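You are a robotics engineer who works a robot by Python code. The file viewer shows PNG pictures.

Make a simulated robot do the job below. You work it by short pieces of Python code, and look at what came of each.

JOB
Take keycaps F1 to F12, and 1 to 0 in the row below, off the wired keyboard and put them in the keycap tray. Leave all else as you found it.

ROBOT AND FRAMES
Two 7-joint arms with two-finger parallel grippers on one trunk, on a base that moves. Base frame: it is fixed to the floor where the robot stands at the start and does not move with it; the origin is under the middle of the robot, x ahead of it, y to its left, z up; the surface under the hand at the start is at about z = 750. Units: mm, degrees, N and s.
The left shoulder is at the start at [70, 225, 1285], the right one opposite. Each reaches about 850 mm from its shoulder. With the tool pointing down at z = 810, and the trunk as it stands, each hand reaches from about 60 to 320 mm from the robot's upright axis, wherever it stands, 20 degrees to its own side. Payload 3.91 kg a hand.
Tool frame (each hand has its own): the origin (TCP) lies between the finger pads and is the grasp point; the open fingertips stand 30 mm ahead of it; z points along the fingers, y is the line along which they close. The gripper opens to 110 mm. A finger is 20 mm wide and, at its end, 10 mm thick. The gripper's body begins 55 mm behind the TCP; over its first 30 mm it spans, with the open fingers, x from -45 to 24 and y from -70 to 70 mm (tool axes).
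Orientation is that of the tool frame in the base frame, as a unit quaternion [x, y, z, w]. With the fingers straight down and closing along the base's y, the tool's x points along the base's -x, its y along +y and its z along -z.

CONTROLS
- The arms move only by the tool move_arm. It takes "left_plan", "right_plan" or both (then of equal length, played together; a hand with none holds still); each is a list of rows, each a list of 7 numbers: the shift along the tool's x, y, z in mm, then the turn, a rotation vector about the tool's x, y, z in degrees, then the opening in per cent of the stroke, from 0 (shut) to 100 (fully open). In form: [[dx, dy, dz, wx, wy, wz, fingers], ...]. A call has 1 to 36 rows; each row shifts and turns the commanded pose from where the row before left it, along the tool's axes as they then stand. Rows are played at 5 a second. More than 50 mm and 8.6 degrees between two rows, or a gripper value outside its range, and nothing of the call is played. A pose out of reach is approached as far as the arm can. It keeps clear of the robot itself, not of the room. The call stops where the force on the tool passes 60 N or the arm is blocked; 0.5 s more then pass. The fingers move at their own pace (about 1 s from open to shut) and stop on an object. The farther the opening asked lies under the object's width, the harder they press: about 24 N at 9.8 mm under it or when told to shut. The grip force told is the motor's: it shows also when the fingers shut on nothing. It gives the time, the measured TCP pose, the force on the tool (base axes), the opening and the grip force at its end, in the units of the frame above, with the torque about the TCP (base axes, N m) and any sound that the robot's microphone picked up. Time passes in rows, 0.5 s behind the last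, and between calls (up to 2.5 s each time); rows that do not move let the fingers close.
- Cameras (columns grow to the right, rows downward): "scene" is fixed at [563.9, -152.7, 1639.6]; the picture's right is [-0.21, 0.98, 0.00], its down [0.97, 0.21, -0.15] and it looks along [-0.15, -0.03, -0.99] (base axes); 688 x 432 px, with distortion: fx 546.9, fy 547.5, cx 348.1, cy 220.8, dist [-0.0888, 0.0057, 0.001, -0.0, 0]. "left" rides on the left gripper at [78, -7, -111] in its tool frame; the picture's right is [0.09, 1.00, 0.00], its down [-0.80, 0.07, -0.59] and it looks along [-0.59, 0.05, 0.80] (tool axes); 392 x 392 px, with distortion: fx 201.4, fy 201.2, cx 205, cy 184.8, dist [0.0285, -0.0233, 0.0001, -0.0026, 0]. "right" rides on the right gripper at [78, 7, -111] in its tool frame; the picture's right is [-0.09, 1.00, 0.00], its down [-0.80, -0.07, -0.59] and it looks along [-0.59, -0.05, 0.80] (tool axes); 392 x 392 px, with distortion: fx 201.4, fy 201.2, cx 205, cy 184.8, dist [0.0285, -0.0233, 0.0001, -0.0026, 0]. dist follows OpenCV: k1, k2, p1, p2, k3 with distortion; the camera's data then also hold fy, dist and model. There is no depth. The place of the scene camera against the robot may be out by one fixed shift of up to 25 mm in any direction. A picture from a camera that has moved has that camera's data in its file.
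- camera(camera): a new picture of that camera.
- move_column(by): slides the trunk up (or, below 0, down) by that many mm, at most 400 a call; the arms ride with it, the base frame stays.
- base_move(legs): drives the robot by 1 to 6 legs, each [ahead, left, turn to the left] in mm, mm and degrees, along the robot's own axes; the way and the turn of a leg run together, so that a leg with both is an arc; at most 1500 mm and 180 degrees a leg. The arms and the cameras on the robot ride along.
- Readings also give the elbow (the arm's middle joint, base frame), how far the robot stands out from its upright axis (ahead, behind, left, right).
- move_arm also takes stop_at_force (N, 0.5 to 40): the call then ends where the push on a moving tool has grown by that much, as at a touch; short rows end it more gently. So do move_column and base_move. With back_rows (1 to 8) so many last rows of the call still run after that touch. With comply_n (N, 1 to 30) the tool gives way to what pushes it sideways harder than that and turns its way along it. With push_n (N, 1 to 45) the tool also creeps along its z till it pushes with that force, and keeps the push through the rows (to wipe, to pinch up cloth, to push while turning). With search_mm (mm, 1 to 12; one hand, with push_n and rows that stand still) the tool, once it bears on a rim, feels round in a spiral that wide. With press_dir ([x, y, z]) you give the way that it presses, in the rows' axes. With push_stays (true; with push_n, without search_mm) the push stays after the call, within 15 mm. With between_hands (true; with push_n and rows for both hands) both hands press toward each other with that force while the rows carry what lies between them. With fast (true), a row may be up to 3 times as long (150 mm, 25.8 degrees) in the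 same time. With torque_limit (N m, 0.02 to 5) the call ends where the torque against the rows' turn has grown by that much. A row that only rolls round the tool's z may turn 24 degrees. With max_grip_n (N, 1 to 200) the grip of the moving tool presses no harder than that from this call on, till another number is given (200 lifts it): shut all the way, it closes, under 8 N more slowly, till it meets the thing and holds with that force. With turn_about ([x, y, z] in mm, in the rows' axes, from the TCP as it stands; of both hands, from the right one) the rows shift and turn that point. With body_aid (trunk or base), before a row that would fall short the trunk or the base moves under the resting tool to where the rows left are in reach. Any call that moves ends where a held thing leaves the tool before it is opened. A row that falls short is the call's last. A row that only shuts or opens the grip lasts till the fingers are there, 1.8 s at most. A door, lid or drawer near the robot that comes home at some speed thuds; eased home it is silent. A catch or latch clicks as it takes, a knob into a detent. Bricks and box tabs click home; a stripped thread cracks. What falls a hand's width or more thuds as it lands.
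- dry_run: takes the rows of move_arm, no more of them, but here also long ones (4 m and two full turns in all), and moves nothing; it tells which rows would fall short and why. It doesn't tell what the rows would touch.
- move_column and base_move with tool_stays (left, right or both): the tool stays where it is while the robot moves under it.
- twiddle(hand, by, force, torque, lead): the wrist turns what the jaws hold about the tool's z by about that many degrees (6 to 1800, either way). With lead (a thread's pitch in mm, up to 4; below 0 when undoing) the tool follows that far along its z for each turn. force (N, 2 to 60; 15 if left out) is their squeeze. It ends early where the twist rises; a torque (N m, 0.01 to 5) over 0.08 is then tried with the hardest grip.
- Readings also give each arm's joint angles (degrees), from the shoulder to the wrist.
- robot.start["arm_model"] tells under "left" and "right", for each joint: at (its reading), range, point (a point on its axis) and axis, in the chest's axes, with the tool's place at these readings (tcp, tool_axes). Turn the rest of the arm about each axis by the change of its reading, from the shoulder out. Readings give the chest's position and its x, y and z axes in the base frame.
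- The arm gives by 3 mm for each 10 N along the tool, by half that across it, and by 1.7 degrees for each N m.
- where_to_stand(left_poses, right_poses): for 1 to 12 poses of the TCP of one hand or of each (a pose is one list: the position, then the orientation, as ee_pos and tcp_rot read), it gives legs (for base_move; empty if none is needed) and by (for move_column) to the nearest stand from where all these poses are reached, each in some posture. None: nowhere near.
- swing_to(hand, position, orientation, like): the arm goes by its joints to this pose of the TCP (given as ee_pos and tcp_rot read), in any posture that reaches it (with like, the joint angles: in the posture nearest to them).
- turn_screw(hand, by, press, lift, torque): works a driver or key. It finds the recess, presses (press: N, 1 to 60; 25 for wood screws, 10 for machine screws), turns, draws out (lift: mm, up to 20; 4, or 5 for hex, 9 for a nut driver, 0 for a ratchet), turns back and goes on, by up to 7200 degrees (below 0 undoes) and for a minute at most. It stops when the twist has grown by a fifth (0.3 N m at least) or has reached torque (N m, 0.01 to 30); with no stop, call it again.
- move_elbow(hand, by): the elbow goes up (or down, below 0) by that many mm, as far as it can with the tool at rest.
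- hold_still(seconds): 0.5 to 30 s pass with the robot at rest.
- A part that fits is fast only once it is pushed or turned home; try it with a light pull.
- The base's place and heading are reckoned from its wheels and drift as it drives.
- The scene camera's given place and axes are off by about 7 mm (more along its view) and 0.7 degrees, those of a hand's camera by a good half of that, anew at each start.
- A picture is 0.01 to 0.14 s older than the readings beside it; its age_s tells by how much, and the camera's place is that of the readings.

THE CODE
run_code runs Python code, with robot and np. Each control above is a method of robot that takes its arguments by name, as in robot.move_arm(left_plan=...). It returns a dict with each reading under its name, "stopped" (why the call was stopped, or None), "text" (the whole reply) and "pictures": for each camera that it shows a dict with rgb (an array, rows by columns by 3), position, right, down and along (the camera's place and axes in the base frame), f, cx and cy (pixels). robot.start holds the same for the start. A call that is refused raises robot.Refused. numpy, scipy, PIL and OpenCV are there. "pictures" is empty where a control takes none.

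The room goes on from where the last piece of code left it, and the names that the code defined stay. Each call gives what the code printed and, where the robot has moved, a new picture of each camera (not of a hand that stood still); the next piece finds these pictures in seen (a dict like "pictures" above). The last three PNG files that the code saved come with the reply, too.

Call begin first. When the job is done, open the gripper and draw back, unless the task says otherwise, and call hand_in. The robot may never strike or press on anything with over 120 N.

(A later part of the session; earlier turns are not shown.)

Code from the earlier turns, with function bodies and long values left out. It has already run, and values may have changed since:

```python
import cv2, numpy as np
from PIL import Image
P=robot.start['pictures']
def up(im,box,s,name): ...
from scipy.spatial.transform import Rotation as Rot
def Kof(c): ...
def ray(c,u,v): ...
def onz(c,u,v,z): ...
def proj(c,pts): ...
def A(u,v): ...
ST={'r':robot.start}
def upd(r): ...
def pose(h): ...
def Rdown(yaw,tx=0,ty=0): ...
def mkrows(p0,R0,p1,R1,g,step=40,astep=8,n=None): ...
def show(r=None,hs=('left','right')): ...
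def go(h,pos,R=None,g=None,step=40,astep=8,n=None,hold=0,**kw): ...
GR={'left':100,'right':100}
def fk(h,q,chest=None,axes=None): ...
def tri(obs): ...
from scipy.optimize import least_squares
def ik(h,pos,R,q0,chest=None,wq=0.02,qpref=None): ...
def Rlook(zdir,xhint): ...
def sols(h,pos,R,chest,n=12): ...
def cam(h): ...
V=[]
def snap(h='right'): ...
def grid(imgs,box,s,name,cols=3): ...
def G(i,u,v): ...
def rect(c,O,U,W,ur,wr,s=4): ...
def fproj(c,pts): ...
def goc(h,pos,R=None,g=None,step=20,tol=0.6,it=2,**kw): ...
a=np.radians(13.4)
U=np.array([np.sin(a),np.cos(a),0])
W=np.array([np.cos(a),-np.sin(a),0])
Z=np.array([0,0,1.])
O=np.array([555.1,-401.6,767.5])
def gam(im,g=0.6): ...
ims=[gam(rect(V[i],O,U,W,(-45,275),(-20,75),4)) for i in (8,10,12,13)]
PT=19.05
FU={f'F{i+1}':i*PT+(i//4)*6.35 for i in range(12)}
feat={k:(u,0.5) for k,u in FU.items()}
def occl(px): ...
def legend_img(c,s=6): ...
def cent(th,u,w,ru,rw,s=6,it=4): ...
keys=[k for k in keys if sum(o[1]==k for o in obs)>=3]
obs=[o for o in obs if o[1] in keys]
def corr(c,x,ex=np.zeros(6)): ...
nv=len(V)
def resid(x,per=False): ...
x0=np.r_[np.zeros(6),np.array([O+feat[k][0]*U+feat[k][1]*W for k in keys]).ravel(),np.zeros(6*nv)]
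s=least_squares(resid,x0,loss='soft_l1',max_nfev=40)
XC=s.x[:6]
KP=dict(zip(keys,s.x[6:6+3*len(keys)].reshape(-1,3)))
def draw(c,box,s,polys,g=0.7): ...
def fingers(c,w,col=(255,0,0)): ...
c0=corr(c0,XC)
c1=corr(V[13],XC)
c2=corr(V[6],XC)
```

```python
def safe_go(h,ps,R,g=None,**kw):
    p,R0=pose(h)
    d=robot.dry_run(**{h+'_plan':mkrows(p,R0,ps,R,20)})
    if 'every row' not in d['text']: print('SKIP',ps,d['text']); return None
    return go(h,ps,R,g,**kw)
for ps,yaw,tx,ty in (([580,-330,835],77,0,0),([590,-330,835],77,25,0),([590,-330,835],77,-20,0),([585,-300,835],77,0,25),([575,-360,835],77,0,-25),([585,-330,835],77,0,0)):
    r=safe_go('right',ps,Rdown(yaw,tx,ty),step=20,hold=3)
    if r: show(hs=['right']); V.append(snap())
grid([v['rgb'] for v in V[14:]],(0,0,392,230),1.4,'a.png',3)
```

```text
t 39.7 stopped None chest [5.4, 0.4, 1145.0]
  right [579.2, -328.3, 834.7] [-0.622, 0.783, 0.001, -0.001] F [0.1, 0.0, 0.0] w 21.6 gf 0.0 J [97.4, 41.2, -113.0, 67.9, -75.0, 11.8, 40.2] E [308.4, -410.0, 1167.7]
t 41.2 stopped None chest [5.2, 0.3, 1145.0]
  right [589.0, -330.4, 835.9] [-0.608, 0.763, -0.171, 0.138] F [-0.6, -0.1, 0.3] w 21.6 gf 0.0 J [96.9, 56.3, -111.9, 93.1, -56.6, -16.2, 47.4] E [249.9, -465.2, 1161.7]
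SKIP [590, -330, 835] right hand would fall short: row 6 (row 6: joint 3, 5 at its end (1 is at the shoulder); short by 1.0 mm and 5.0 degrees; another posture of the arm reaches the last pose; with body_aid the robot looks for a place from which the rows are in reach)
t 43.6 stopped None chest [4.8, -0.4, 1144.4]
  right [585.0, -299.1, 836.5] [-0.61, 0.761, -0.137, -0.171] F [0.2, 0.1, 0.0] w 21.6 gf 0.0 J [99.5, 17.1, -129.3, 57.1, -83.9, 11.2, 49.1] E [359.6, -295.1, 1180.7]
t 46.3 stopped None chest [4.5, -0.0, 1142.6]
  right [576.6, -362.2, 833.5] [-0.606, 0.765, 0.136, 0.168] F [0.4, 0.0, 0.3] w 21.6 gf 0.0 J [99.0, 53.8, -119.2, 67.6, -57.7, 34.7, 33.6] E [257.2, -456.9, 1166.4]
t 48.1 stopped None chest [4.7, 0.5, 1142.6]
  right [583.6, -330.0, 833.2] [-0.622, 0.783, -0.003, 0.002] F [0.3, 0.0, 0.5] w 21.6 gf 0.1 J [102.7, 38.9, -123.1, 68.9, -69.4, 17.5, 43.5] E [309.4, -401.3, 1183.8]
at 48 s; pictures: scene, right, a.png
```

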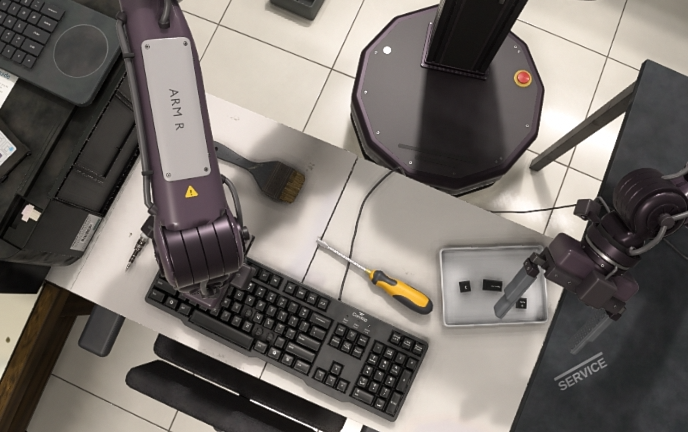

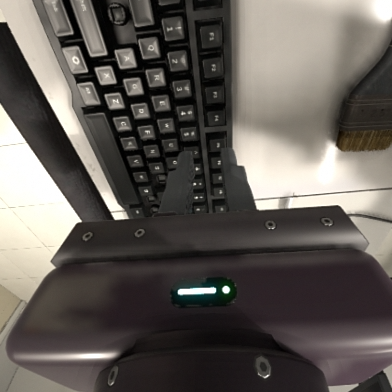

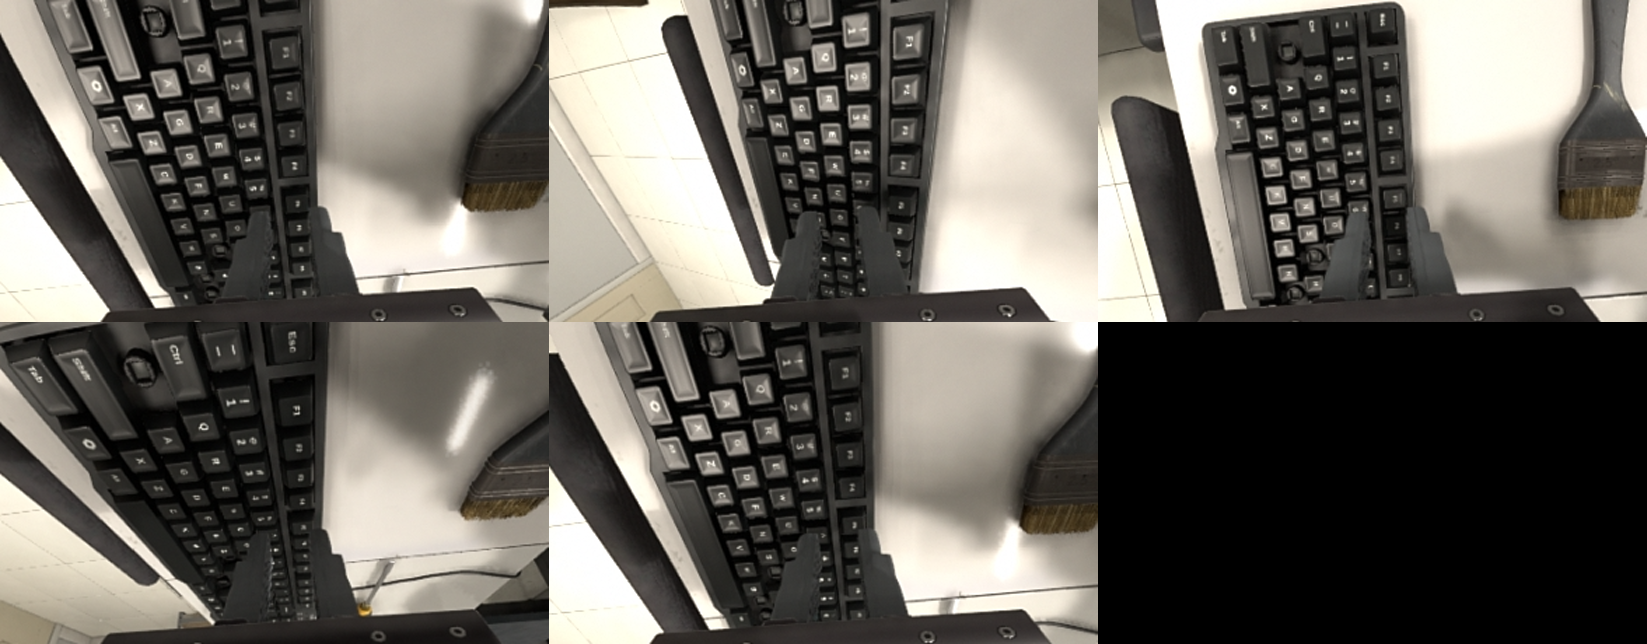

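```python
obs=[o for o in obs if o[0]>1]
for i in range(14,len(V)):
    c=V[i]
    th=legend_img(c); sm=cv2.GaussianBlur(th,(0,0),6)
    vis=[k for k,(u,w) in feat.items() if k in keys and not occl(fproj(c,O+u*U+w*W)[0]) and np.linalg.norm(O+u*U+w*W-c['position'])<215]
    best=max(((sum(sm[int((feat[k][1]+dw+20)*6),int((feat[k][0]+du+45)*6)] for k in vis),du,dw) for du in np.arange(-5,5,.5) for dw in np.arange(-4,4,.5)))
    n=0
    for k in vis:
        r_=cent(th,feat[k][0]+best[1],feat[k][1]+best[2],3.2,2.6)
        if r_ is None: continue
        px=fproj(c,O+r_[0]*U+r_[1]*W)[0]
        if occl(px): continue
        obs.append((i,k,px));n+=1
    print(i,best[1:],n)
nv=len(V)
x0=np.r_[XC,np.array([KP[k] for k in keys]).ravel(),np.zeros(6*nv)]
s=least_squares(resid,x0,loss='soft_l1',max_nfev=40)
XC=s.x[:6];print('cam corr',XC.round(2),'med res px',np.median(np.abs(np.concatenate(resid(s.x,True))))*.25)
KP=dict(zip(keys,s.x[6:6+3*len(keys)].reshape(-1,3)))
for k in keys[:22]: print(k,KP[k].round(1),((KP[k]-O)@U).round(1),((KP[k]-O)@W).round(1))
print(s.x[6+3*len(keys):].reshape(-1,6).round(2))
```

```text
14 (np.float64(1.0), np.float64(2.0)) 23
15 (np.float64(0.5), np.float64(2.0)) 23
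16 (np.float64(-2.5), np.float64(-0.5)) 13
17 (np.float64(4.5), np.float64(0.0)) 22
18 (np.float64(0.0), np.float64(0.5)) 22
cam corr [ 4.68 -0.65 -4.89  0.01 -0.17  0.53] med res px 0.0903978369241969
F1 [ 555.5 -405.8  773.3] -4.0 1.4
F10 [ 598.8 -225.3  772.8] 181.6 1.6
F11 [ 603.2 -207.7  772.6] 199.8 1.8
F2 [ 559.9 -387.3  773.1] 15.0 1.4
F3 [ 564.3 -368.7  773. ] 34.1 1.4
F4 [ 568.8 -350.1  773. ] 53.2 1.4
F5 [ 574.7 -325.2  773.2] 78.8 1.3
F6 [ 579.1 -306.8  773. ] 97.8 1.4
F7 [ 583.4 -288.5  772.1] 116.6 1.3
F8 [ 588.  -269.7  772.7] 135.9 1.5
F9 [ 594.2 -244.   773. ] 162.4 1.5
aA [ 619.1 -413.   772.7] 3.7 64.9
aD [ 628.  -376.   772.6] 41.8 65.0
aF [ 631.9 -358.1  773. ] 60.1 64.6
aG [ 623.5 -394.7  772.9] 22.6 64.9
aH [ 649.8 -283.9  773.4] 136.4 64.9
aL [ 654.4 -265.9  773. ] 155.1 65.2
aN [ 636.8 -339.1  772.7] 79.8 65.0
aS [ 641.3 -320.4  772.7] 99.0 65.0
n0 [ 621.5 -252.3  772.8] 160.7 30.0
n1 [ 581.9 -418.7  773.1] -10.4 30.1
n2 [ 586.2 -400.3  773.2] 8.5 29.9
[[ 0.    0.    0.   -0.    0.   -0.  ]
 [-0.    0.   -0.   -0.    0.   -0.  ]
 [ 0.02 -0.05  0.7  -0.01 -0.04 -0.  ]
 [ 0.02  0.18  0.15  0.02 -0.02  0.  ]
 [ 0.32 -0.06 -0.21 -0.02 -0.05 -0.01]
 [-0.28 -0.1   0.35  0.01  0.05 -0.01]
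 [ 0.09  0.21  0.66 -0.01 -0.05  0.06]
 [ 0.08  0.34  0.34  0.06 -0.03 -0.04]
 [ 0.65  0.22 -0.93 -0.03 -0.   -0.05]
 [-0.06 -0.3   0.85 -0.04 -0.04 -0.04]
 [-0.68  0.1   0.07  0.03  0.04 -0.01]
 [-0.04 -0.04 -0.38  0.02  0.02  0.06]
 [-0.35 -0.09  0.16  0.03  0.04  0.  ]
 [ 0.2  -0.17 -0.4  -0.06 -0.   -0.  ]
 [-1.35  0.05 -1.07  0.02  0.17 -0.03]
 [ 0.4  -0.25 -0.25 -0.02 -0.01 -0.  ]
 [ 0.1   0.   -1.12  0.    0.01  0.06]
 [ 0.15 -0.43  0.09 -0.04 -0.03  0.01]
 [-0.2   0.43  0.07  0.05  0.02 -0.02]]
at 48 s; pictures: none, as the robot has not moved
```

```python
OK_=O-4.0*U+1.9*W; OK_[2]=773.0
YAW=90-13.4
def K(u,w,z=0): return OK_+u*U+w*W+z*Z
def toK(p): d=np.array(p)-OK_; return np.array([d@U,d@W,d[2]])
def tip(h='right',off=(0,0,30)):
    p,R=pose(h); return toK(p+R.apply(off))
Rv=Rdown(YAW)
r=safe_go('right',K(252,0,60),Rv,0,step=20,hold=2); show(hs=['right'])
r=goc('right',K(252,0,36),Rv,0); show(hs=['right']); print(tip())
V.append(snap())
```

```text
t 51.1 stopped None chest [4.1, 0.8, 1142.5]
  right [615.8, -160.0, 833.7] [-0.619, 0.785, 0.002, -0.001] F [-0.8, -0.6, -0.3] w 0.0 gf 19.2 J [96.9, 16.2, -115.8, 56.5, -73.1, 18.7, 55.1] E [365.7, -291.9, 1169.4]
t 53.2 stopped None chest [5.2, 0.7, 1144.7]
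  right [612.9, -160.4, 809.7] [-0.623, 0.782, 0.001, 0.002] F [0.5, 0.1, -0.5] w 0.0 gf 18.7 J [94.9, 16.3, -117.5, 57.3, -69.6, 17.7, 56.2] E [364.2, -291.6, 1164.4]
[252.16006747  -1.54441558   6.7003001 ]
at 53 s; pictures: scene, right
```

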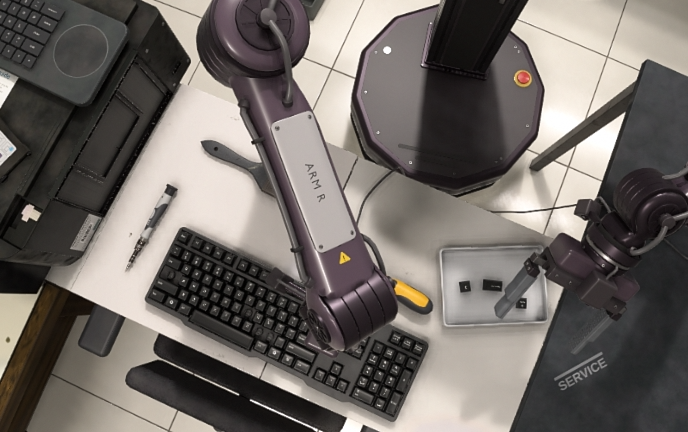

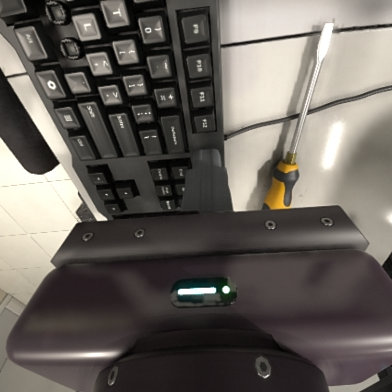

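```python
def rel(h,d,g=None,n=None,hold=2,rv=None,step=20,**kw):
    # d in base axes, relative to the commanded pose
    R=pose(h)[1]
    if g is None: g=GR[h]
    GR[h]=g
    d=np.array(d,float)
    if n is None: n=max(1,int(np.ceil(np.linalg.norm(d)/step)))
    dl=R.inv().apply(d)/n
    rows=[[*map(float,dl),0,0,0,float(g)]]*n+[[0,0,0,0,0,0,float(g)]]*hold
    return upd(robot.move_arm(**{h+'_plan':rows},**kw))
def F(h='right'): 
    f=np.array(ST['r'][h+'_ft_force']); return np.array([f@U,f@W,f[2]])
np.set_printoptions(precision=2,suppress=True,linewidth=160)
for i in range(20):
    r=rel('right',[0,0,-1],hold=4)
    print(tip(),F(),r['right_moment'],r['chest position'])
    if F()[2]>3: break
print(r['text'])
```

```text
[252.57  -1.13   6.2 ] [ 0.83 -0.4   0.  ] [0.02, 0.0, 0.01] [5.3, 0.8, 1144.7]
[253.15  -1.27   5.3 ] [ 0.03 -0.32  0.6 ] [0.01, -0.03, 0.0] [5.3, 0.8, 1144.7]
[251.78  -2.28   4.1 ] [-0.    0.41  0.1 ] [0.0, -0.03, 0.01] [5.3, 0.8, 1144.7]
[252.11  -1.74   1.9 ] [-0.19 -0.37 -0.4 ] [-0.01, -0.02, -0.03] [5.3, 0.8, 1144.7]
[252.79  -1.08   2.1 ] [-1.34  0.83 -0.3 ] [0.01, -0.03, -0.02] [5.3, 0.8, 1144.7]
[252.01  -1.3    1.7 ] [-1.12  0.47 -0.1 ] [0.02, 0.01, -0.01] [5.3, 0.8, 1144.7]
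[253.11  -1.87  -1.  ] [-0.13  0.34 -0.4 ] [0.03, -0.01, 0.02] [5.3, 0.8, 1144.7]
[253.21  -1.9   -1.  ] [0.01 1.33 0.1 ] [-0.03, 0.01, 0.01] [5.3, 0.8, 1144.7]
[252.23  -1.66  -2.2 ] [-0.78  0.19  0.1 ] [-0.01, -0.01, 0.01] [5.3, 0.8, 1144.7]
[252.4  -1.4  -2.9] [ 0.42 -0.82  0.1 ] [0.0, 0.01, 0.0] [5.3, 0.8, 1144.7]
[252.23  -1.66  -4.2 ] [ 0.59 -0.96 -0.2 ] [0.02, -0.01, 0.0] [5.3, 0.8, 1144.7]
[252.31  -2.2   -4.9 ] [0.04 0.61 0.9 ] [0.01, 0.0, -0.03] [5.3, 0.8, 1144.7]
[251.58  -1.82  -6.9 ] [-0.21  1.28  1.  ] [-0.01, 0.01, 0.02] [5.3, 0.8, 1144.7]
[251.7   -1.33  -7.4 ] [-0.54  0.75  0.9 ] [-0.02, -0.01, -0.05] [5.2, 0.8, 1144.7]
[251.64  -1.38  -7.4 ] [-0.1   0.02  3.5 ] [-0.04, 0.01, 0.04] [4.9, 0.9, 1144.7]
time: 69.7
left_ee_pos: [559.8, 111.0, 929.5]
left_tcp_rot: [0.048, 0.881, -0.152, 0.445]
left_ft_force: [0.4, -0.8, 1.1]
left_mean force: [0.23, 0.27, -0.06]
left_moment: [0.0, -0.02, 0.02]
left_gripper_width: 110.2
left_grasp_force: 0.0
left_joint angles: [21.2, 34.3, -21.8, 119.5, -48.4, -51.9, 86.9]
left_elbow: [177.3, 389.4, 918.6]
right_ee_pos: [612.9, -160.9, 795.6]
right_tcp_rot: [-0.623, 0.782, 0.0, 0.002]
right_ft_force: [0.0, -0.1, 3.5]
right_mean force: [0.74, -0.41, 3.87]
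right_moment: [-0.04, 0.01, 0.04]
right_gripper_width: 0.0
right_grasp_force: 19.1
right_joint angles: [93.3, 15.9, -117.7, 56.1, -68.4, 17.1, 55.8]
right_elbow: [365.4, -290.3, 1154.3]
right joints allow a turn about the tool's z of: [130.0, -240.0]
trunk travel left (down, up): [-638.0, 302.0]
robot x, y, heading: [-3.9, 0.7, -0.2]
stands out: [673.0, 265.0, 465.0, 370.0]
chest position: [4.9, 0.9, 1144.7]
chest axes: [[1.0, 0.0, -0.0042], [0.0, 1.0, -0.0004], [0.0042, 0.0004, 1.0]]
at 70 s; pictures: scene, right
```

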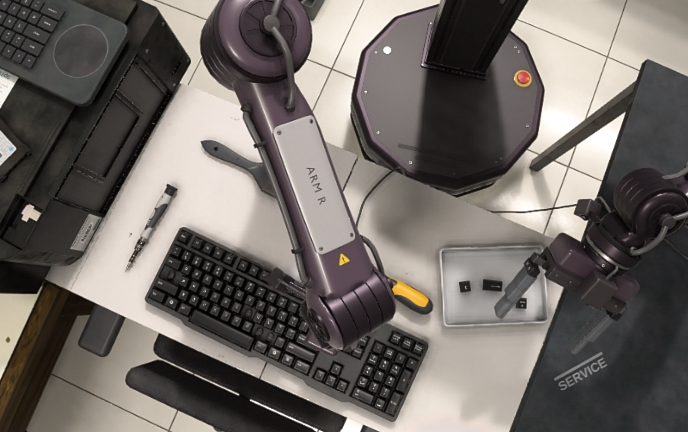

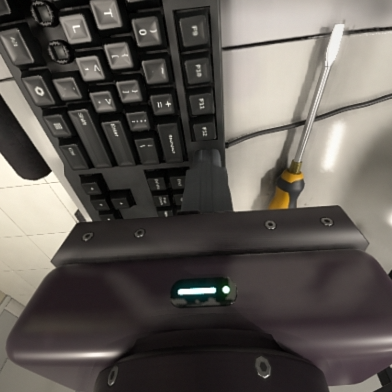

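```python
r=rel('right',[0,0,35],g=18)
EX=s.x[6+3*len(keys):].reshape(-1,6)
UR=(-42,320);WR=(-14,112);SC=4
# key list: name,u,w,width
KEYS=[('Esc',-25.4,0,1)]+[(k,u,0,1) for k,u in FU.items()]
NW=25.5
KEYS+=[(n,-25.4+i*PT,NW,1) for i,n in enumerate(['grave']+list('1234567890')+['minus','eq'])]+[('bs',-25.4+13.5*PT,NW,2)]
KEYS+=[('tab',-25.4+.25*PT,NW+PT,1.5)]+[('q%d'%i,-25.4+(1.5+i)*PT,NW+PT,1) for i in range(12)]+[('bsl',-25.4+13.75*PT,NW+PT,1.5)]
KEYS+=[('a%d'%i,-25.4+(1.75+i)*PT,NW+2*PT,1) for i in range(11) if i!=6]+[('ent',-25.4+13.375*PT,NW+2*PT,2.25)]
KEYS+=[('z%d'%i,-25.4+(2.25+i)*PT,NW+3*PT,1) for i in range(10) if i not in(7,8)]+[('lsh',-25.4+.625*PT,NW+3*PT,2.25),('rsh',-25.4+13.125*PT,NW+3*PT,2.75)]
KEYS+=[('nav%d%d'%(i,j),-25.4+15*PT+6.35+i*PT,NW+j*PT,1) for i in range(3) for j in range(2)]
KD={k[0]:k[1:] for k in KEYS}
REMOVED=set()
us_=np.arange(UR[0],UR[1],1/SC);ws_=np.arange(WR[0],WR[1],1/SC);uu,ww=np.meshgrid(us_,ws_)
def keymask(skip=()):
    m=np.zeros(uu.shape,bool)
    for n,u,w,k in KEYS:
        if n in skip: continue
        m|=(abs(uu-u)<(k-1)*PT/2+4.6)&(abs(ww-w)<5.6)
    return m
def imgmask(c,width):
    m=np.full((392,392),255,np.uint8); p,R=c['tcp']
    cv2.fillPoly(m,[np.array([[0,222],[392,198],[392,392],[0,392]])],0)
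    for sg in(1,-1):
        pts=[p+R.apply([x,sg*y,z]) for x in(-12,12) for y,z in((width/2-1,31),(width/2+12,31),(width/2+19,12),(width/2+24,-40),(width/2-1,-40))]
        cv2.fillConvexPoly(m,cv2.convexHull(fproj(c,np.array(pts)).astype(np.int32)),0)
    m[:2]=0;m[:,:2]=0;m[:,-2:]=0
    return cv2.erode(m,np.ones((5,5),np.uint8))
def tophat(c,width):
    pts=OK_+uu[...,None]*U+ww[...,None]*W
    px=fproj(c,pts.reshape(-1,3)).reshape(*uu.shape,2).astype(np.float32)
    im=cv2.remap(c['rgb'].astype(np.float32).mean(2),px[...,0],px[...,1],cv2.INTER_CUBIC)
    m=cv2.remap(imgmask(c,width),px[...,0],px[...,1],cv2.INTER_NEAREST)>0
    th=im-cv2.morphologyEx(im,cv2.MORPH_OPEN,cv2.getStructuringElement(cv2.MORPH_ELLIPSE,(17,17)))
    gx=np.gradient(px,axis=1)*SC;gy=np.gradient(px,axis=0)*SC
    res=np.minimum(np.linalg.norm(gx,axis=2),np.linalg.norm(gy,axis=2))
    return th,m,res
num=np.zeros(uu.shape);den=np.zeros(uu.shape)+1e-6
for i in range(2,len(V)):
    c=corr(V[i],XC,EX[i] if i<len(EX) else np.zeros(6))
    if i>=len(EX): continue
    th,m,res=tophat(c,21.6); wgt=m*np.clip(res,0,1.8)**5
    num+=th*wgt;den+=wgt
MOS=(num/den).astype(np.float32)
Image.fromarray(np.clip(np.vstack([MOS*2,MOS*2*keymask()+30*keymask()]),0,255).astype(np.uint8)).save('a.png')
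```

```text
at 71 s; pictures: scene, right, a.png
```

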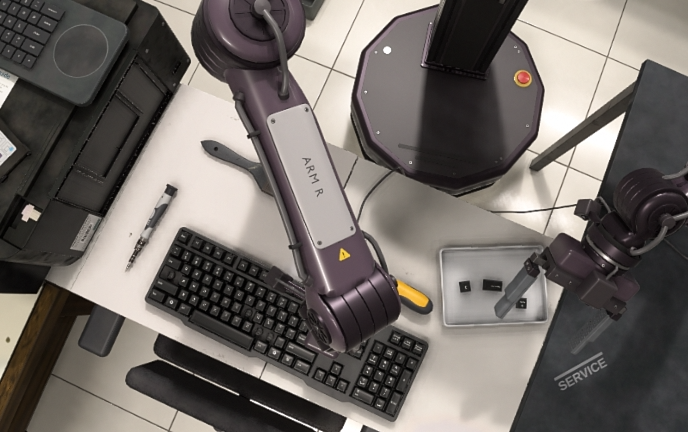

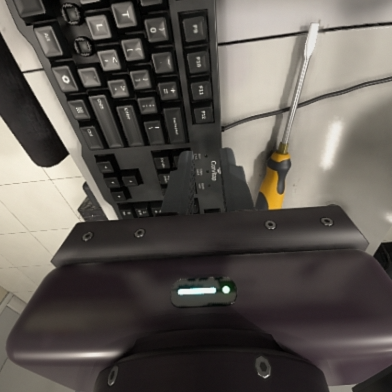

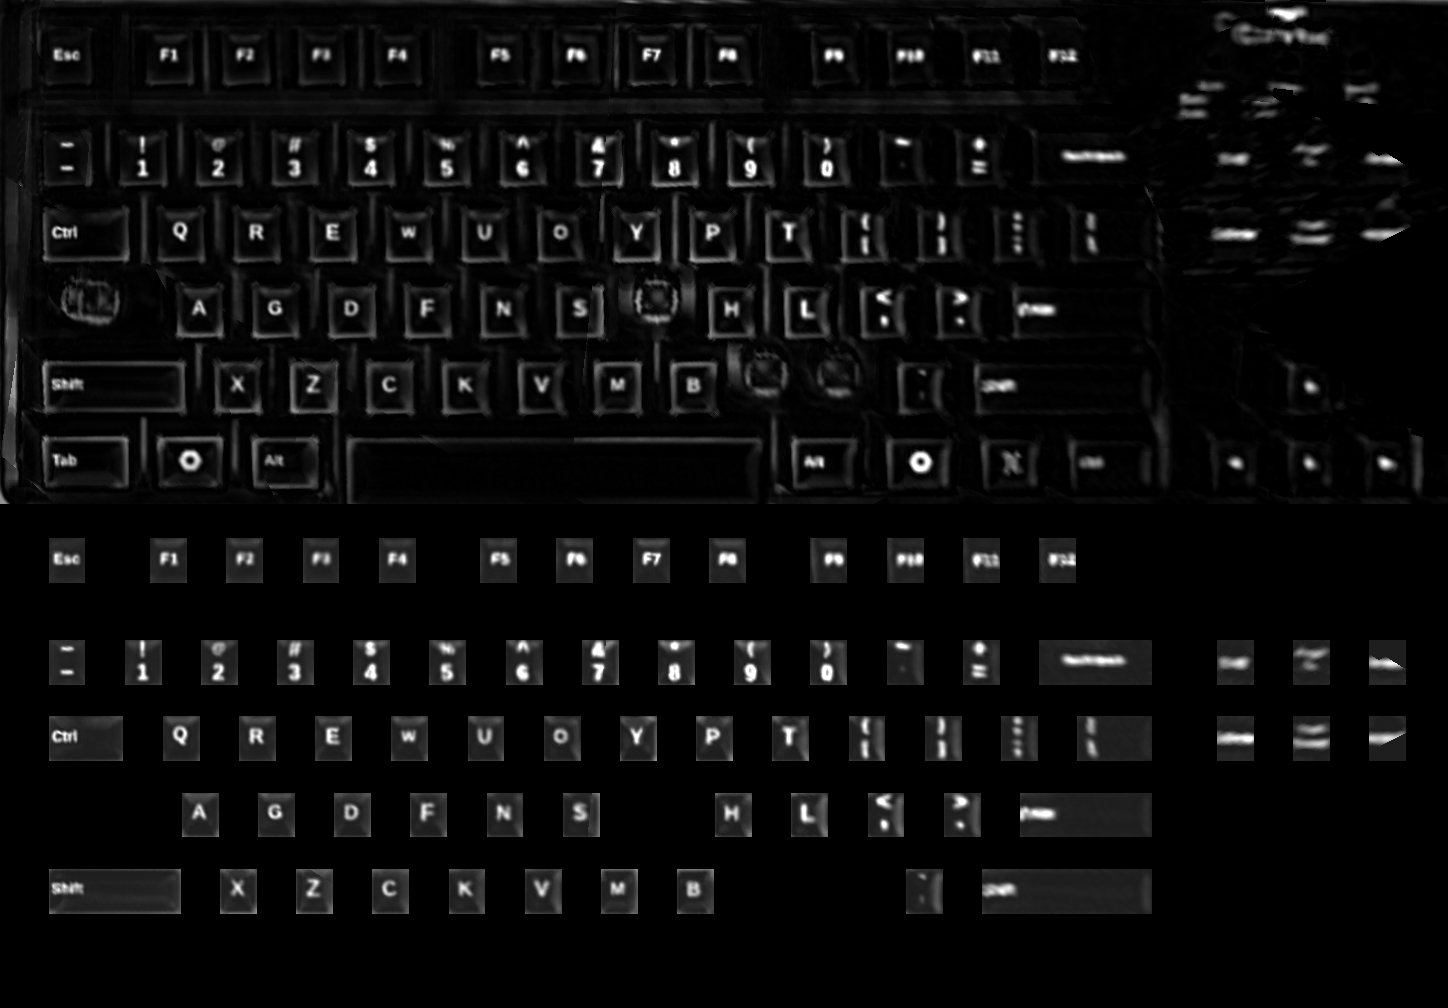

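```python
PT=19.0
FU={f'F{i+1}':i*PT+(i//4)*7.1 for i in range(12)}
NU={n:-6.4+i*19.01 for i,n in enumerate('1234567890')}
for k in FU: KD[k]=(FU[k],0,1)
KEYS=[(k,*v) for k,v in KD.items()]
KEYS+=[('win',5.4,NW+4*PT,1),('win2',188,NW+4*PT,1),('alt',26.5,NW+4*PT,1),('alt2',161.5,NW+4*PT,1)]
KEYS=[(n,{'tab':-25.8,'lsh':-25.2,'bs':231.4,'ent':218,'rsh':208,'bsl':231}.get(n,u),w,1) for n,u,w,k in KEYS]
KB={'ex':np.zeros(6)}
def locate(c=None,width=None,skip=(),verbose=False):
    if c is None: c=snap()
    if width is None: width=ST['r']['right_gripper_width']
    c0=corr(c,XC); ex=KB['ex'].copy()
    ctr=c['tcp'][0]+c['tcp'][1].apply([0,0,30])
    def app(ex):
        dR=Rot.from_rotvec(ex[3:],degrees=True); d=dict(c0)
        d['position']=ctr+dR.apply(c0['position']-ctr)+ex[:3]
        for k in('right','down','along'): d[k]=dR.apply(c0[k])
        d['tcp']=(ctr+dR.apply(c['tcp'][0]-ctr)+ex[:3],dR*c['tcp'][1]); return d
    for it,sr in enumerate((16,6)):
        cc=app(ex); th,m,res=tophat(cc,width); th=th.astype(np.float32)
        P3=[];P2=[];Wt=[];nm=[]
        for n,u,w,k in KEYS:
            if n in REMOVED or n in skip: continue
            x=int(round((u-UR[0])*SC));y=int(round((w-WR[0])*SC));hx,hy=19,22
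            if y-hy-sr<0 or x-hx-sr<0 or x+hx+sr>=th.shape[1] or y+hy+sr>=th.shape[0]: continue
            if not m[y-hy:y+hy+1,x-hx:x+hx+1].all() or res[y,x]<0.6: continue
            t=MOS[y-hy:y+hy+1,x-hx:x+hx+1]; sc=cv2.matchTemplate(th[y-hy-sr:y+hy+sr+1,x-hx-sr:x+hx+sr+1],t,cv2.TM_CCOEFF_NORMED)
            j,i=np.unravel_index(sc.argmax(),sc.shape)
            if sc[j,i]<0.7 or i in(0,2*sr) or j in(0,2*sr): continue
            di=0.5*(sc[j,i-1]-sc[j,i+1])/(sc[j,i-1]-2*sc[j,i]+sc[j,i+1]);dj=0.5*(sc[j-1,i]-sc[j+1,i])/(sc[j-1,i]-2*sc[j,i]+sc[j+1,i])
            P3.append(K(x/SC+UR[0],y/SC+WR[0]));P2.append(fproj(cc,K((x+i+di-sr)/SC+UR[0],(y+j+dj-sr)/SC+WR[0]))[0]);nm.append(n)
        if len(P3)<3:
            print('few features',len(P3)); return app(ex)
        P3=np.array(P3);P2=np.array(P2)
        f=lambda e: np.r_[((fproj(app(e),P3)-P2)/0.15).ravel(),(e[:2]-KB['ex'][:2])/3,(e[2]-KB['ex'][2])/0.7,(e[3:5]-KB['ex'][3:5])/0.15,(e[5]-KB['ex'][5])/1]
        s_=least_squares(f,ex,loss='soft_l1');ex=s_.x
    cc=app(ex);cc['ex']=ex;cc['n']=len(P3);cc['err']=np.median(np.abs(s_.fun[:-6]))*.15;cc['names']=nm
    if verbose: print('loc n',len(P3),'err',round(cc['err'],2),'ex',ex)
    return cc
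def tipc(cc,off=(0,0,30)): return toK(cc['tcp'][0]+cc['tcp'][1].apply(off))
cc=locate(verbose=True);print(tipc(cc),tip())
r=safe_go('right',K(0,0,45),Rv,17,step=25,hold=2)
for i in range(4):
    r=rel('right',[0,0,-3],hold=2)
    cc=locate(verbose=True);print(tipc(cc),tip(),r['right_gripper_width'])
```

```text
loc n 20 err 0.05 ex [ 1.08  0.24 -0.57 -0.07  0.14 -0.05]
[252.89  -0.81  26.93] [252.41  -1.81  27.5 ]
loc n 11 err 0.05 ex [-0.42  0.89  0.43  0.02  0.04  0.1 ]
[ 2.94  0.02 13.23] [ 2.18  0.64 12.8 ] 18.6
loc n 10 err 0.04 ex [-0.17 -0.12 -0.76 -0.01  0.09 -0.01]
[2.12 0.47 7.44] [2.27 0.62 8.2 ] 18.6
loc n 11 err 0.05 ex [ 0.63  0.55 -0.39 -0.05 -0.01 -0.02]
[ 2.46 -0.12  5.91] [ 1.78 -0.6   6.3 ] 18.6
loc n 11 err 0.07 ex [-0.27  1.02 -0.46  0.02  0.09 -0.03]
[ 2.75 -1.32  3.04] [ 1.83 -0.82  3.5 ] 18.6
at 77 s; pictures: scene, right
```

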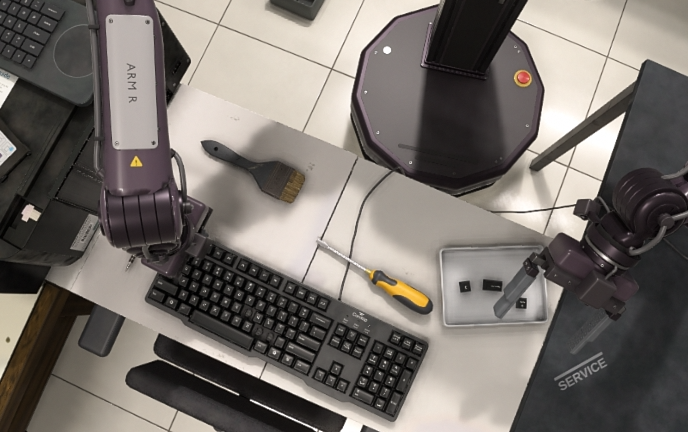

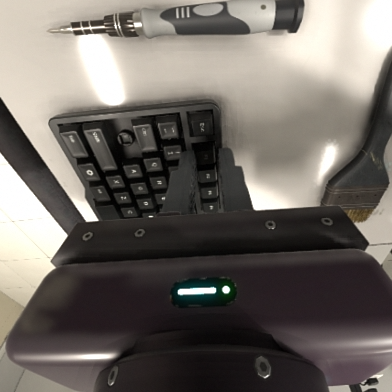

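```python
for i in range(3):
    cc=locate();print('same',tipc(cc),tip())
def relK(h,du,dw,dz,**kw): return rel(h,du*U+dw*W+dz*Z,**kw)
for d in ((0,.5,0),(0,.5,0),(0,.5,0),(-1,0,0),(-1,0,0),(0,-.5,0),(0,-.5,0),(0,0,1),(0,0,1),(0,0,-1),(0,0,-1)):
    relK('right',*d,hold=2); cc=locate();print(d,tipc(cc),tip(),cc['n'])
def capbox(n,col=(0,255,0),z=0):
    u,w,_=KD[n]; return ([K(u+a*6.35,w+b*7.35,z) for a,b in((1,1),(1,-1),(-1,-1),(-1,1))],col)
Image.fromarray(np.vstack([draw(cc,(150,100,270,190),8,fingers(cc,18.6)+[capbox('F1'),capbox('Esc'),capbox('1'),capbox('F2')],.5),draw(cc,(150,100,270,190),8,[],.5)])).save('a.png')
```

```text
same [ 2.76 -1.31  3.04] [ 1.83 -0.82  3.5 ]
same [ 2.76 -1.31  3.04] [ 1.83 -0.82  3.5 ]
same [ 2.75 -1.31  3.04] [ 1.83 -0.82  3.5 ]
(0, 0.5, 0) [ 2.85 -1.3   3.35] [ 1.83 -0.82  3.7 ] 11
(0, 0.5, 0) [ 1.25 -0.75  4.72] [ 0.93 -0.71  4.  ] 12
(0, 0.5, 0) [ 2.8  -1.07  2.94] [ 2.41 -0.55  1.9 ] 12
(-1, 0, 0) [-0.81 -0.02  3.31] [-0.51  0.15  3.6 ] 9
(-1, 0, 0) [-1.84 -1.52  3.09] [-0.98 -0.97  3.1 ] 11
(0, -0.5, 0) [0.38 0.89 0.53] [-0.01  0.54  2.1 ] 9
(0, -0.5, 0) [0.69 0.81 0.65] [-0.01  0.54  2.  ] 9
(0, 0, 1) [-0.64 -2.82  3.38] [-1.88 -1.27  3.4 ] 11
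(0, 0, 1) [-0.4  -1.55  4.05] [-1.11 -0.22  3.4 ] 11
(0, 0, -1) [ 0.06 -0.81  4.06] [-0.2   0.18  3.7 ] 12
(0, 0, -1) [-1.21 -4.08  3.39] [-0.39 -1.94  3.3 ] 10
at 85 s; pictures: scene, a.png
```

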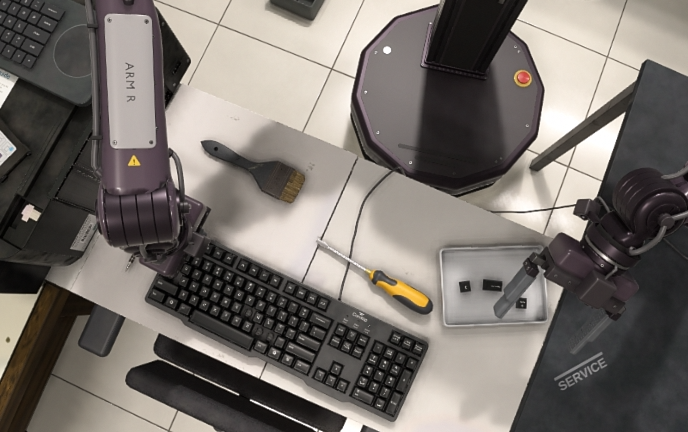

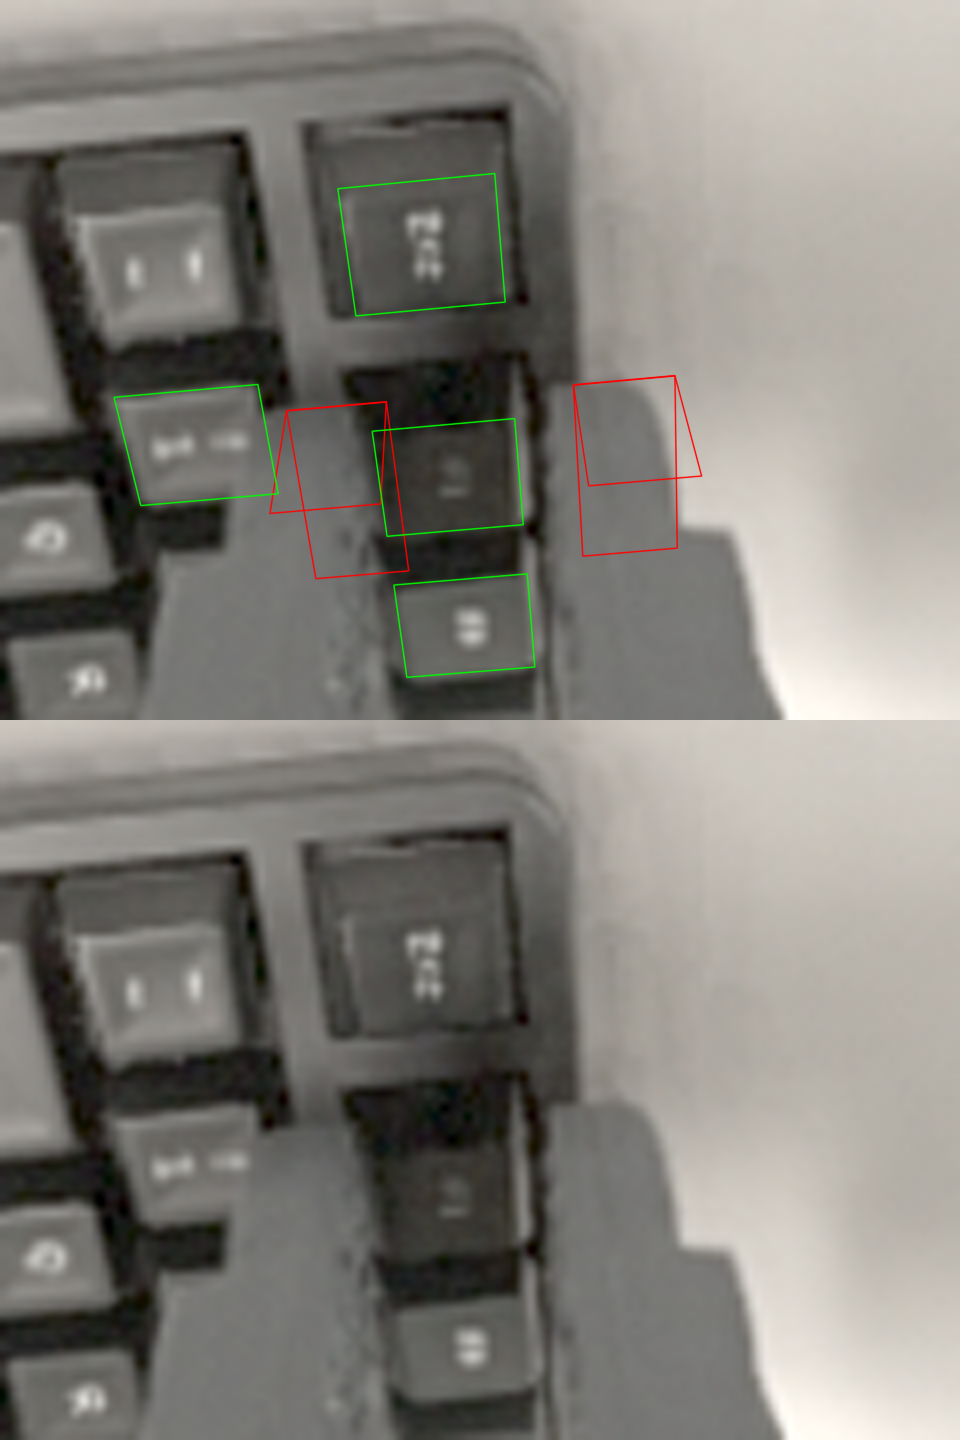

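```python
r=robot.camera(camera='right'); print(r['text']); print(r.keys())
def camR(c): return Rot.from_matrix(np.array([c['right'],c['down'],c['along']]).T)
ms=[(c['tcp'][1].inv().apply(c['position']-c['tcp'][0]),c['tcp'][1].inv()*camR(c)) for c in V]
print(np.array([m[0] for m in ms]).mean(0),np.array([m[0] for m in ms]).std(0))
MR=Rot.concatenate([m[1] for m in ms]).mean(); print(MR.as_matrix().T.round(4).tolist())
r=rel('right',[0,0,0]); c=r['pictures'].get('right')
if c is not None:
    p,R=pose('right'); print(R.inv().apply(c['position']-p),(R.inv()*camR(c)).as_matrix().T.round(4).tolist())
c=P['right'];R=Rot.from_quat(robot.start['right_tcp_rot']);print(R.inv().apply(c['position']-robot.start['right_ee_pos']),(R.inv()*camR(c)).as_matrix().T.round(4).tolist())
```

```text
taken
dict_keys(['stopped', 'text', 'taken', 'pictures'])
[  77.61    6.87 -110.3 ] [0.62 0.78 0.88]
[[-0.0881, 0.9961, 0.0001], [-0.8013, -0.0709, -0.5941], [-0.5917, -0.0524, 0.8044]]
[  78.12    7.1  -108.54] [[-0.0876, 0.9962, 0.0009], [-0.8012, -0.07, -0.5943], [-0.5919, -0.0528, 0.8043]]
at 85 s; pictures: scene
```

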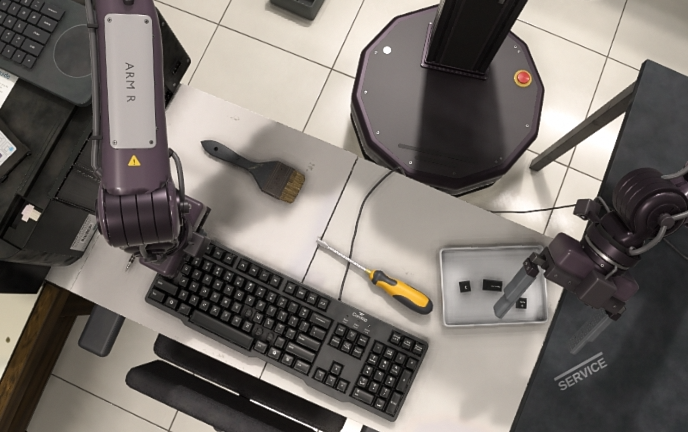

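```python
MP=np.array([77.7,6.95,-110.5])
def snap(h='right'):
    c=dict(cam(h)); p,R=pose(h)
    Rt=Rot.concatenate([camR(c)*MR.inv(),R]).mean()
    pt=0.5*(c['position']-Rt.apply(MP))+0.5*p
    c['position']=pt+Rt.apply(MP); M=(Rt*MR).as_matrix().T
    c['right'],c['down'],c['along']=M; c['tcp']=(pt,Rt); return c
cc=locate(verbose=True);print(tipc(cc),tip())
for d in ((0,.5,0),(0,.5,0),(0,.5,0),(-1,0,0),(1,0,0),(0,-.5,0),(0,-.5,0),(0,0,1),(0,0,1),(0,0,-1),(0,0,-1)):
    relK('right',*d,hold=2); cc=locate();print(d,tipc(cc),tip(),cc['n'])
Image.fromarray(np.vstack([draw(cc,(150,100,270,190),8,fingers(cc,18.6)+[capbox('F1'),capbox('Esc'),capbox('1'),capbox('F2')],.5),draw(cc,(150,100,270,190),8,[],.5)])).save('a.png')
```

```text
loc n 11 err 0.08 ex [-0.97 -0.41 -0.19 -0.    0.02  0.04]
[-0.89 -1.21  3.21] [-0.37 -1.84  3.4 ]
(0, 0.5, 0) [-1.97 -0.88  3.21] [-1.1  -1.05  4.1 ] 11
(0, 0.5, 0) [-1.18 -0.01  2.88] [-2.16  0.13  2.6 ] 9
(0, 0.5, 0) [-1.14 -0.08  2.66] [-2.09  0.01  2.5 ] 9
(-1, 0, 0) [-1.15 -0.07  2.64] [-2.18  0.03  2.5 ] 9
(1, 0, 0) [-1.13 -0.05  2.68] [-2.09  0.01  2.5 ] 9
(0, -0.5, 0) [-1.14 -0.06  2.67] [-2.18  0.03  2.5 ] 9
(0, -0.5, 0) [-1.62 -1.07  2.62] [-1.45 -0.35  2.7 ] 11
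(0, 0, 1) [-1.42 -1.02  3.56] [-0.39  0.22  2.8 ] 11
(0, 0, 1) [-1.46 -1.06  4.35] [-1.61  0.72  3.7 ] 11
(0, 0, -1) [-0.9  -0.13  3.09] [-0.04 -0.48  3.6 ] 9
(0, 0, -1) [-1.26 -1.2   1.97] [-1.34 -1.61  1.3 ] 11
at 93 s; pictures: scene, a.png
```

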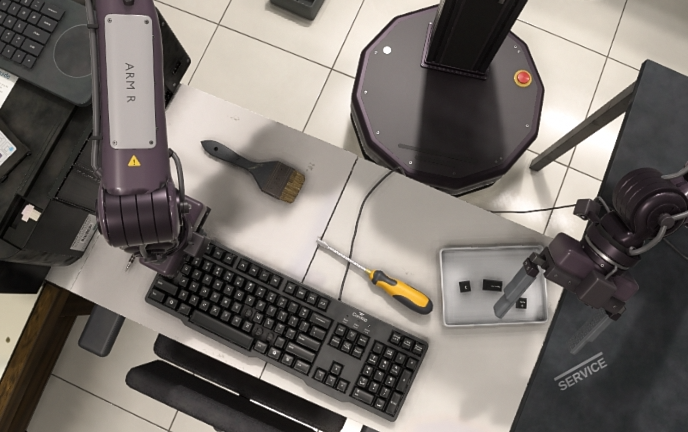

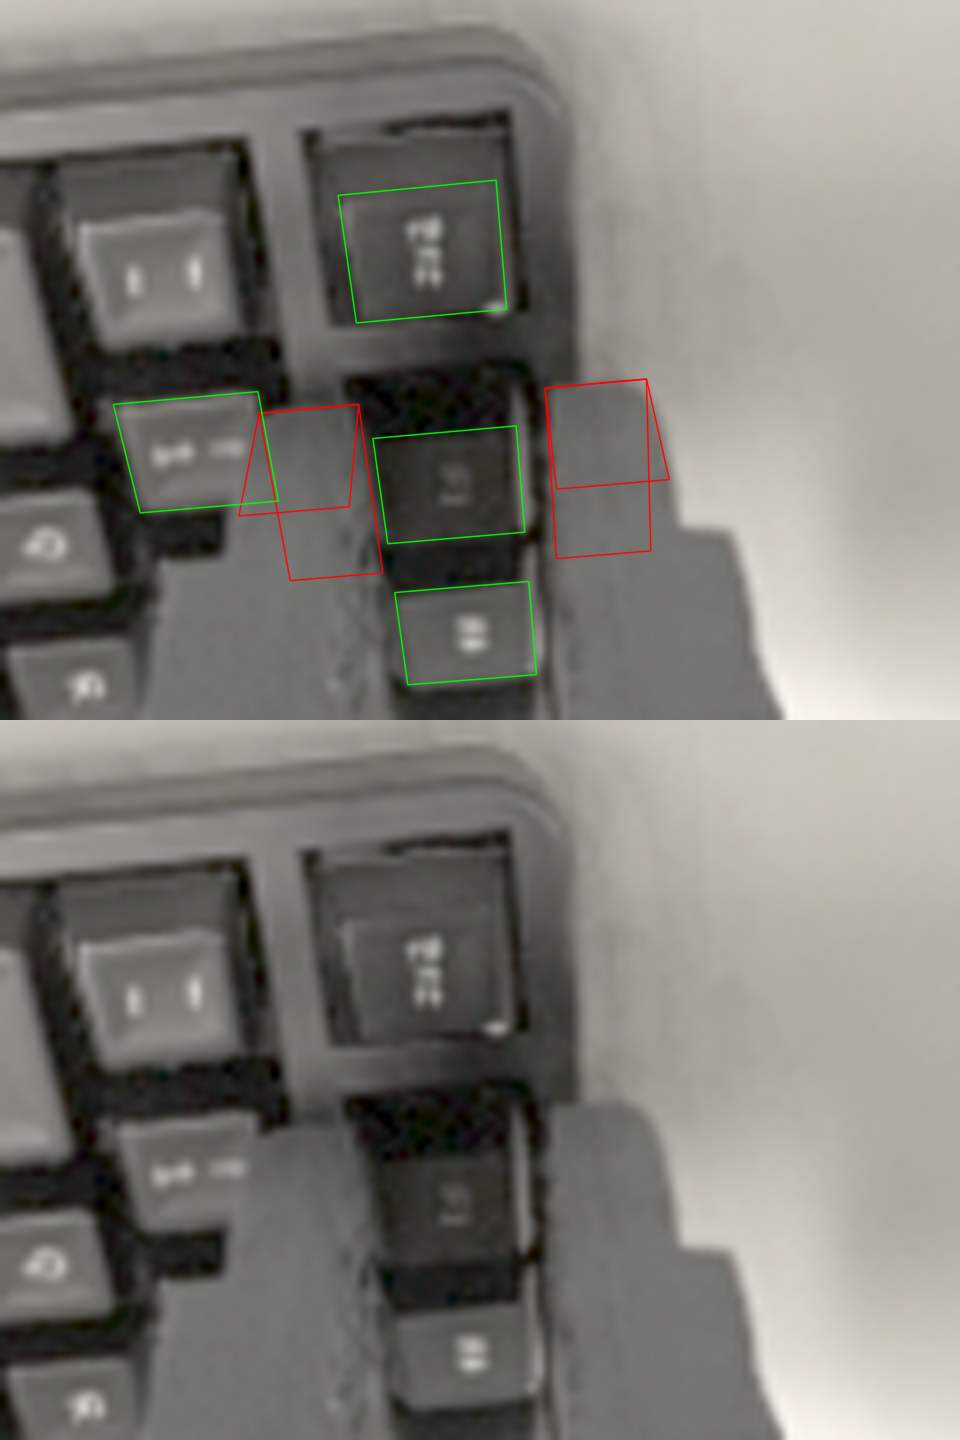

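```python
def MF(h='right'):
    r=ST['r']; f=np.array(r.get(h+'_mean force',r[h+'_ft_force'])); return np.array([f@U,f@W,f[2]])
def keyshift(cc,n,width=None,hx=14,hy=22,wofs=0):
    if width is None: width=ST['r']['right_gripper_width']
    th,m,res=tophat(cc,width); th=th.astype(np.float32); u,w,_=KD[n]; sr=10
    x=int(round((u-UR[0])*SC));y=int(round((w+wofs-WR[0])*SC))
    t=MOS[y-hy:y+hy+1,x-hx:x+hx+1]; sc=cv2.matchTemplate(th[y-hy-sr:y+hy+sr+1,x-hx-sr:x+hx+sr+1],t,cv2.TM_CCOEFF_NORMED)
    sc2=cv2.resize(sc,None,fx=8,fy=8,interpolation=cv2.INTER_CUBIC);j,i=np.unravel_index(sc2.argmax(),sc2.shape)
    return np.array([((i+.5)/8-.5-sr)/SC,((j+.5)/8-.5-sr)/SC,sc2.max()])
relK('right',0,0,6,g=16.6,hold=4)
pics=[]
t=tipc(locate())
for z in (5,2,0,-1.2,-2.4,-3.6):
    relK('right',0.6*(0-t[0]),0.6*(-0.7-t[1]),z-t[2],hold=10)
    cc=locate(skip=('1','2','F1'));t=tipc(cc);pics.append(cc)
    print(z,t,tip(),'F',MF(),ST['r']['right_gripper_width'],'key1',keyshift(cc,'1',hy=11,wofs=3),'F1',keyshift(cc,'F1',hy=12))
    if MF()[2]>3: break
grid([gam(c['rgb'],.5) for c in pics],(150,110,260,190),5,'a.png',3)
```

```text
5 [-0.34 -0.92  4.96] [ 0.05 -0.09  4.5 ] F [ 0.03  0.05 -0.19] 18.6 key1 [-0.05  0.08  0.95] F1 [-0.14  0.05  0.93]
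2 [-0.22 -0.98  1.91] [-0.45 -0.89  3.2 ] F [ 0.05  0.05 -0.09] 18.6 key1 [-0.02  0.11  0.96] F1 [0.08 0.05 0.91]
0 [-0.19 -1.91  0.1 ] [-0.87 -0.07 -0.5 ] F [0.05 0.03 0.01] 18.7 key1 [-0.14  0.05  0.96] F1 [0.08 0.02 0.95]
-1.2 [-0.28 -1.58 -0.64] [-1.01  1.25 -0.1 ] F [-1.16 -1.78  1.3 ] 18.1 key1 [-0.7  -0.23  0.95] F1 [-0.17 -0.08  0.96]
-2.4 [-0.12 -1.47 -3.15] [-0.91  1.64 -2.8 ] F [-1.74 -2.04  2.47] 18.4 key1 [-1.89 -0.83  0.96] F1 [-1.36 -0.08  0.91]
-3.6 [-0.14 -1.54 -3.31] [-0.14  1.29 -2.9 ] F [-0.29 -1.71  2.42] 18.3 key1 [-1.95 -0.86  0.96] F1 [-1.45 -0.11  0.93]
at 108 s; pictures: scene, right, a.png
```

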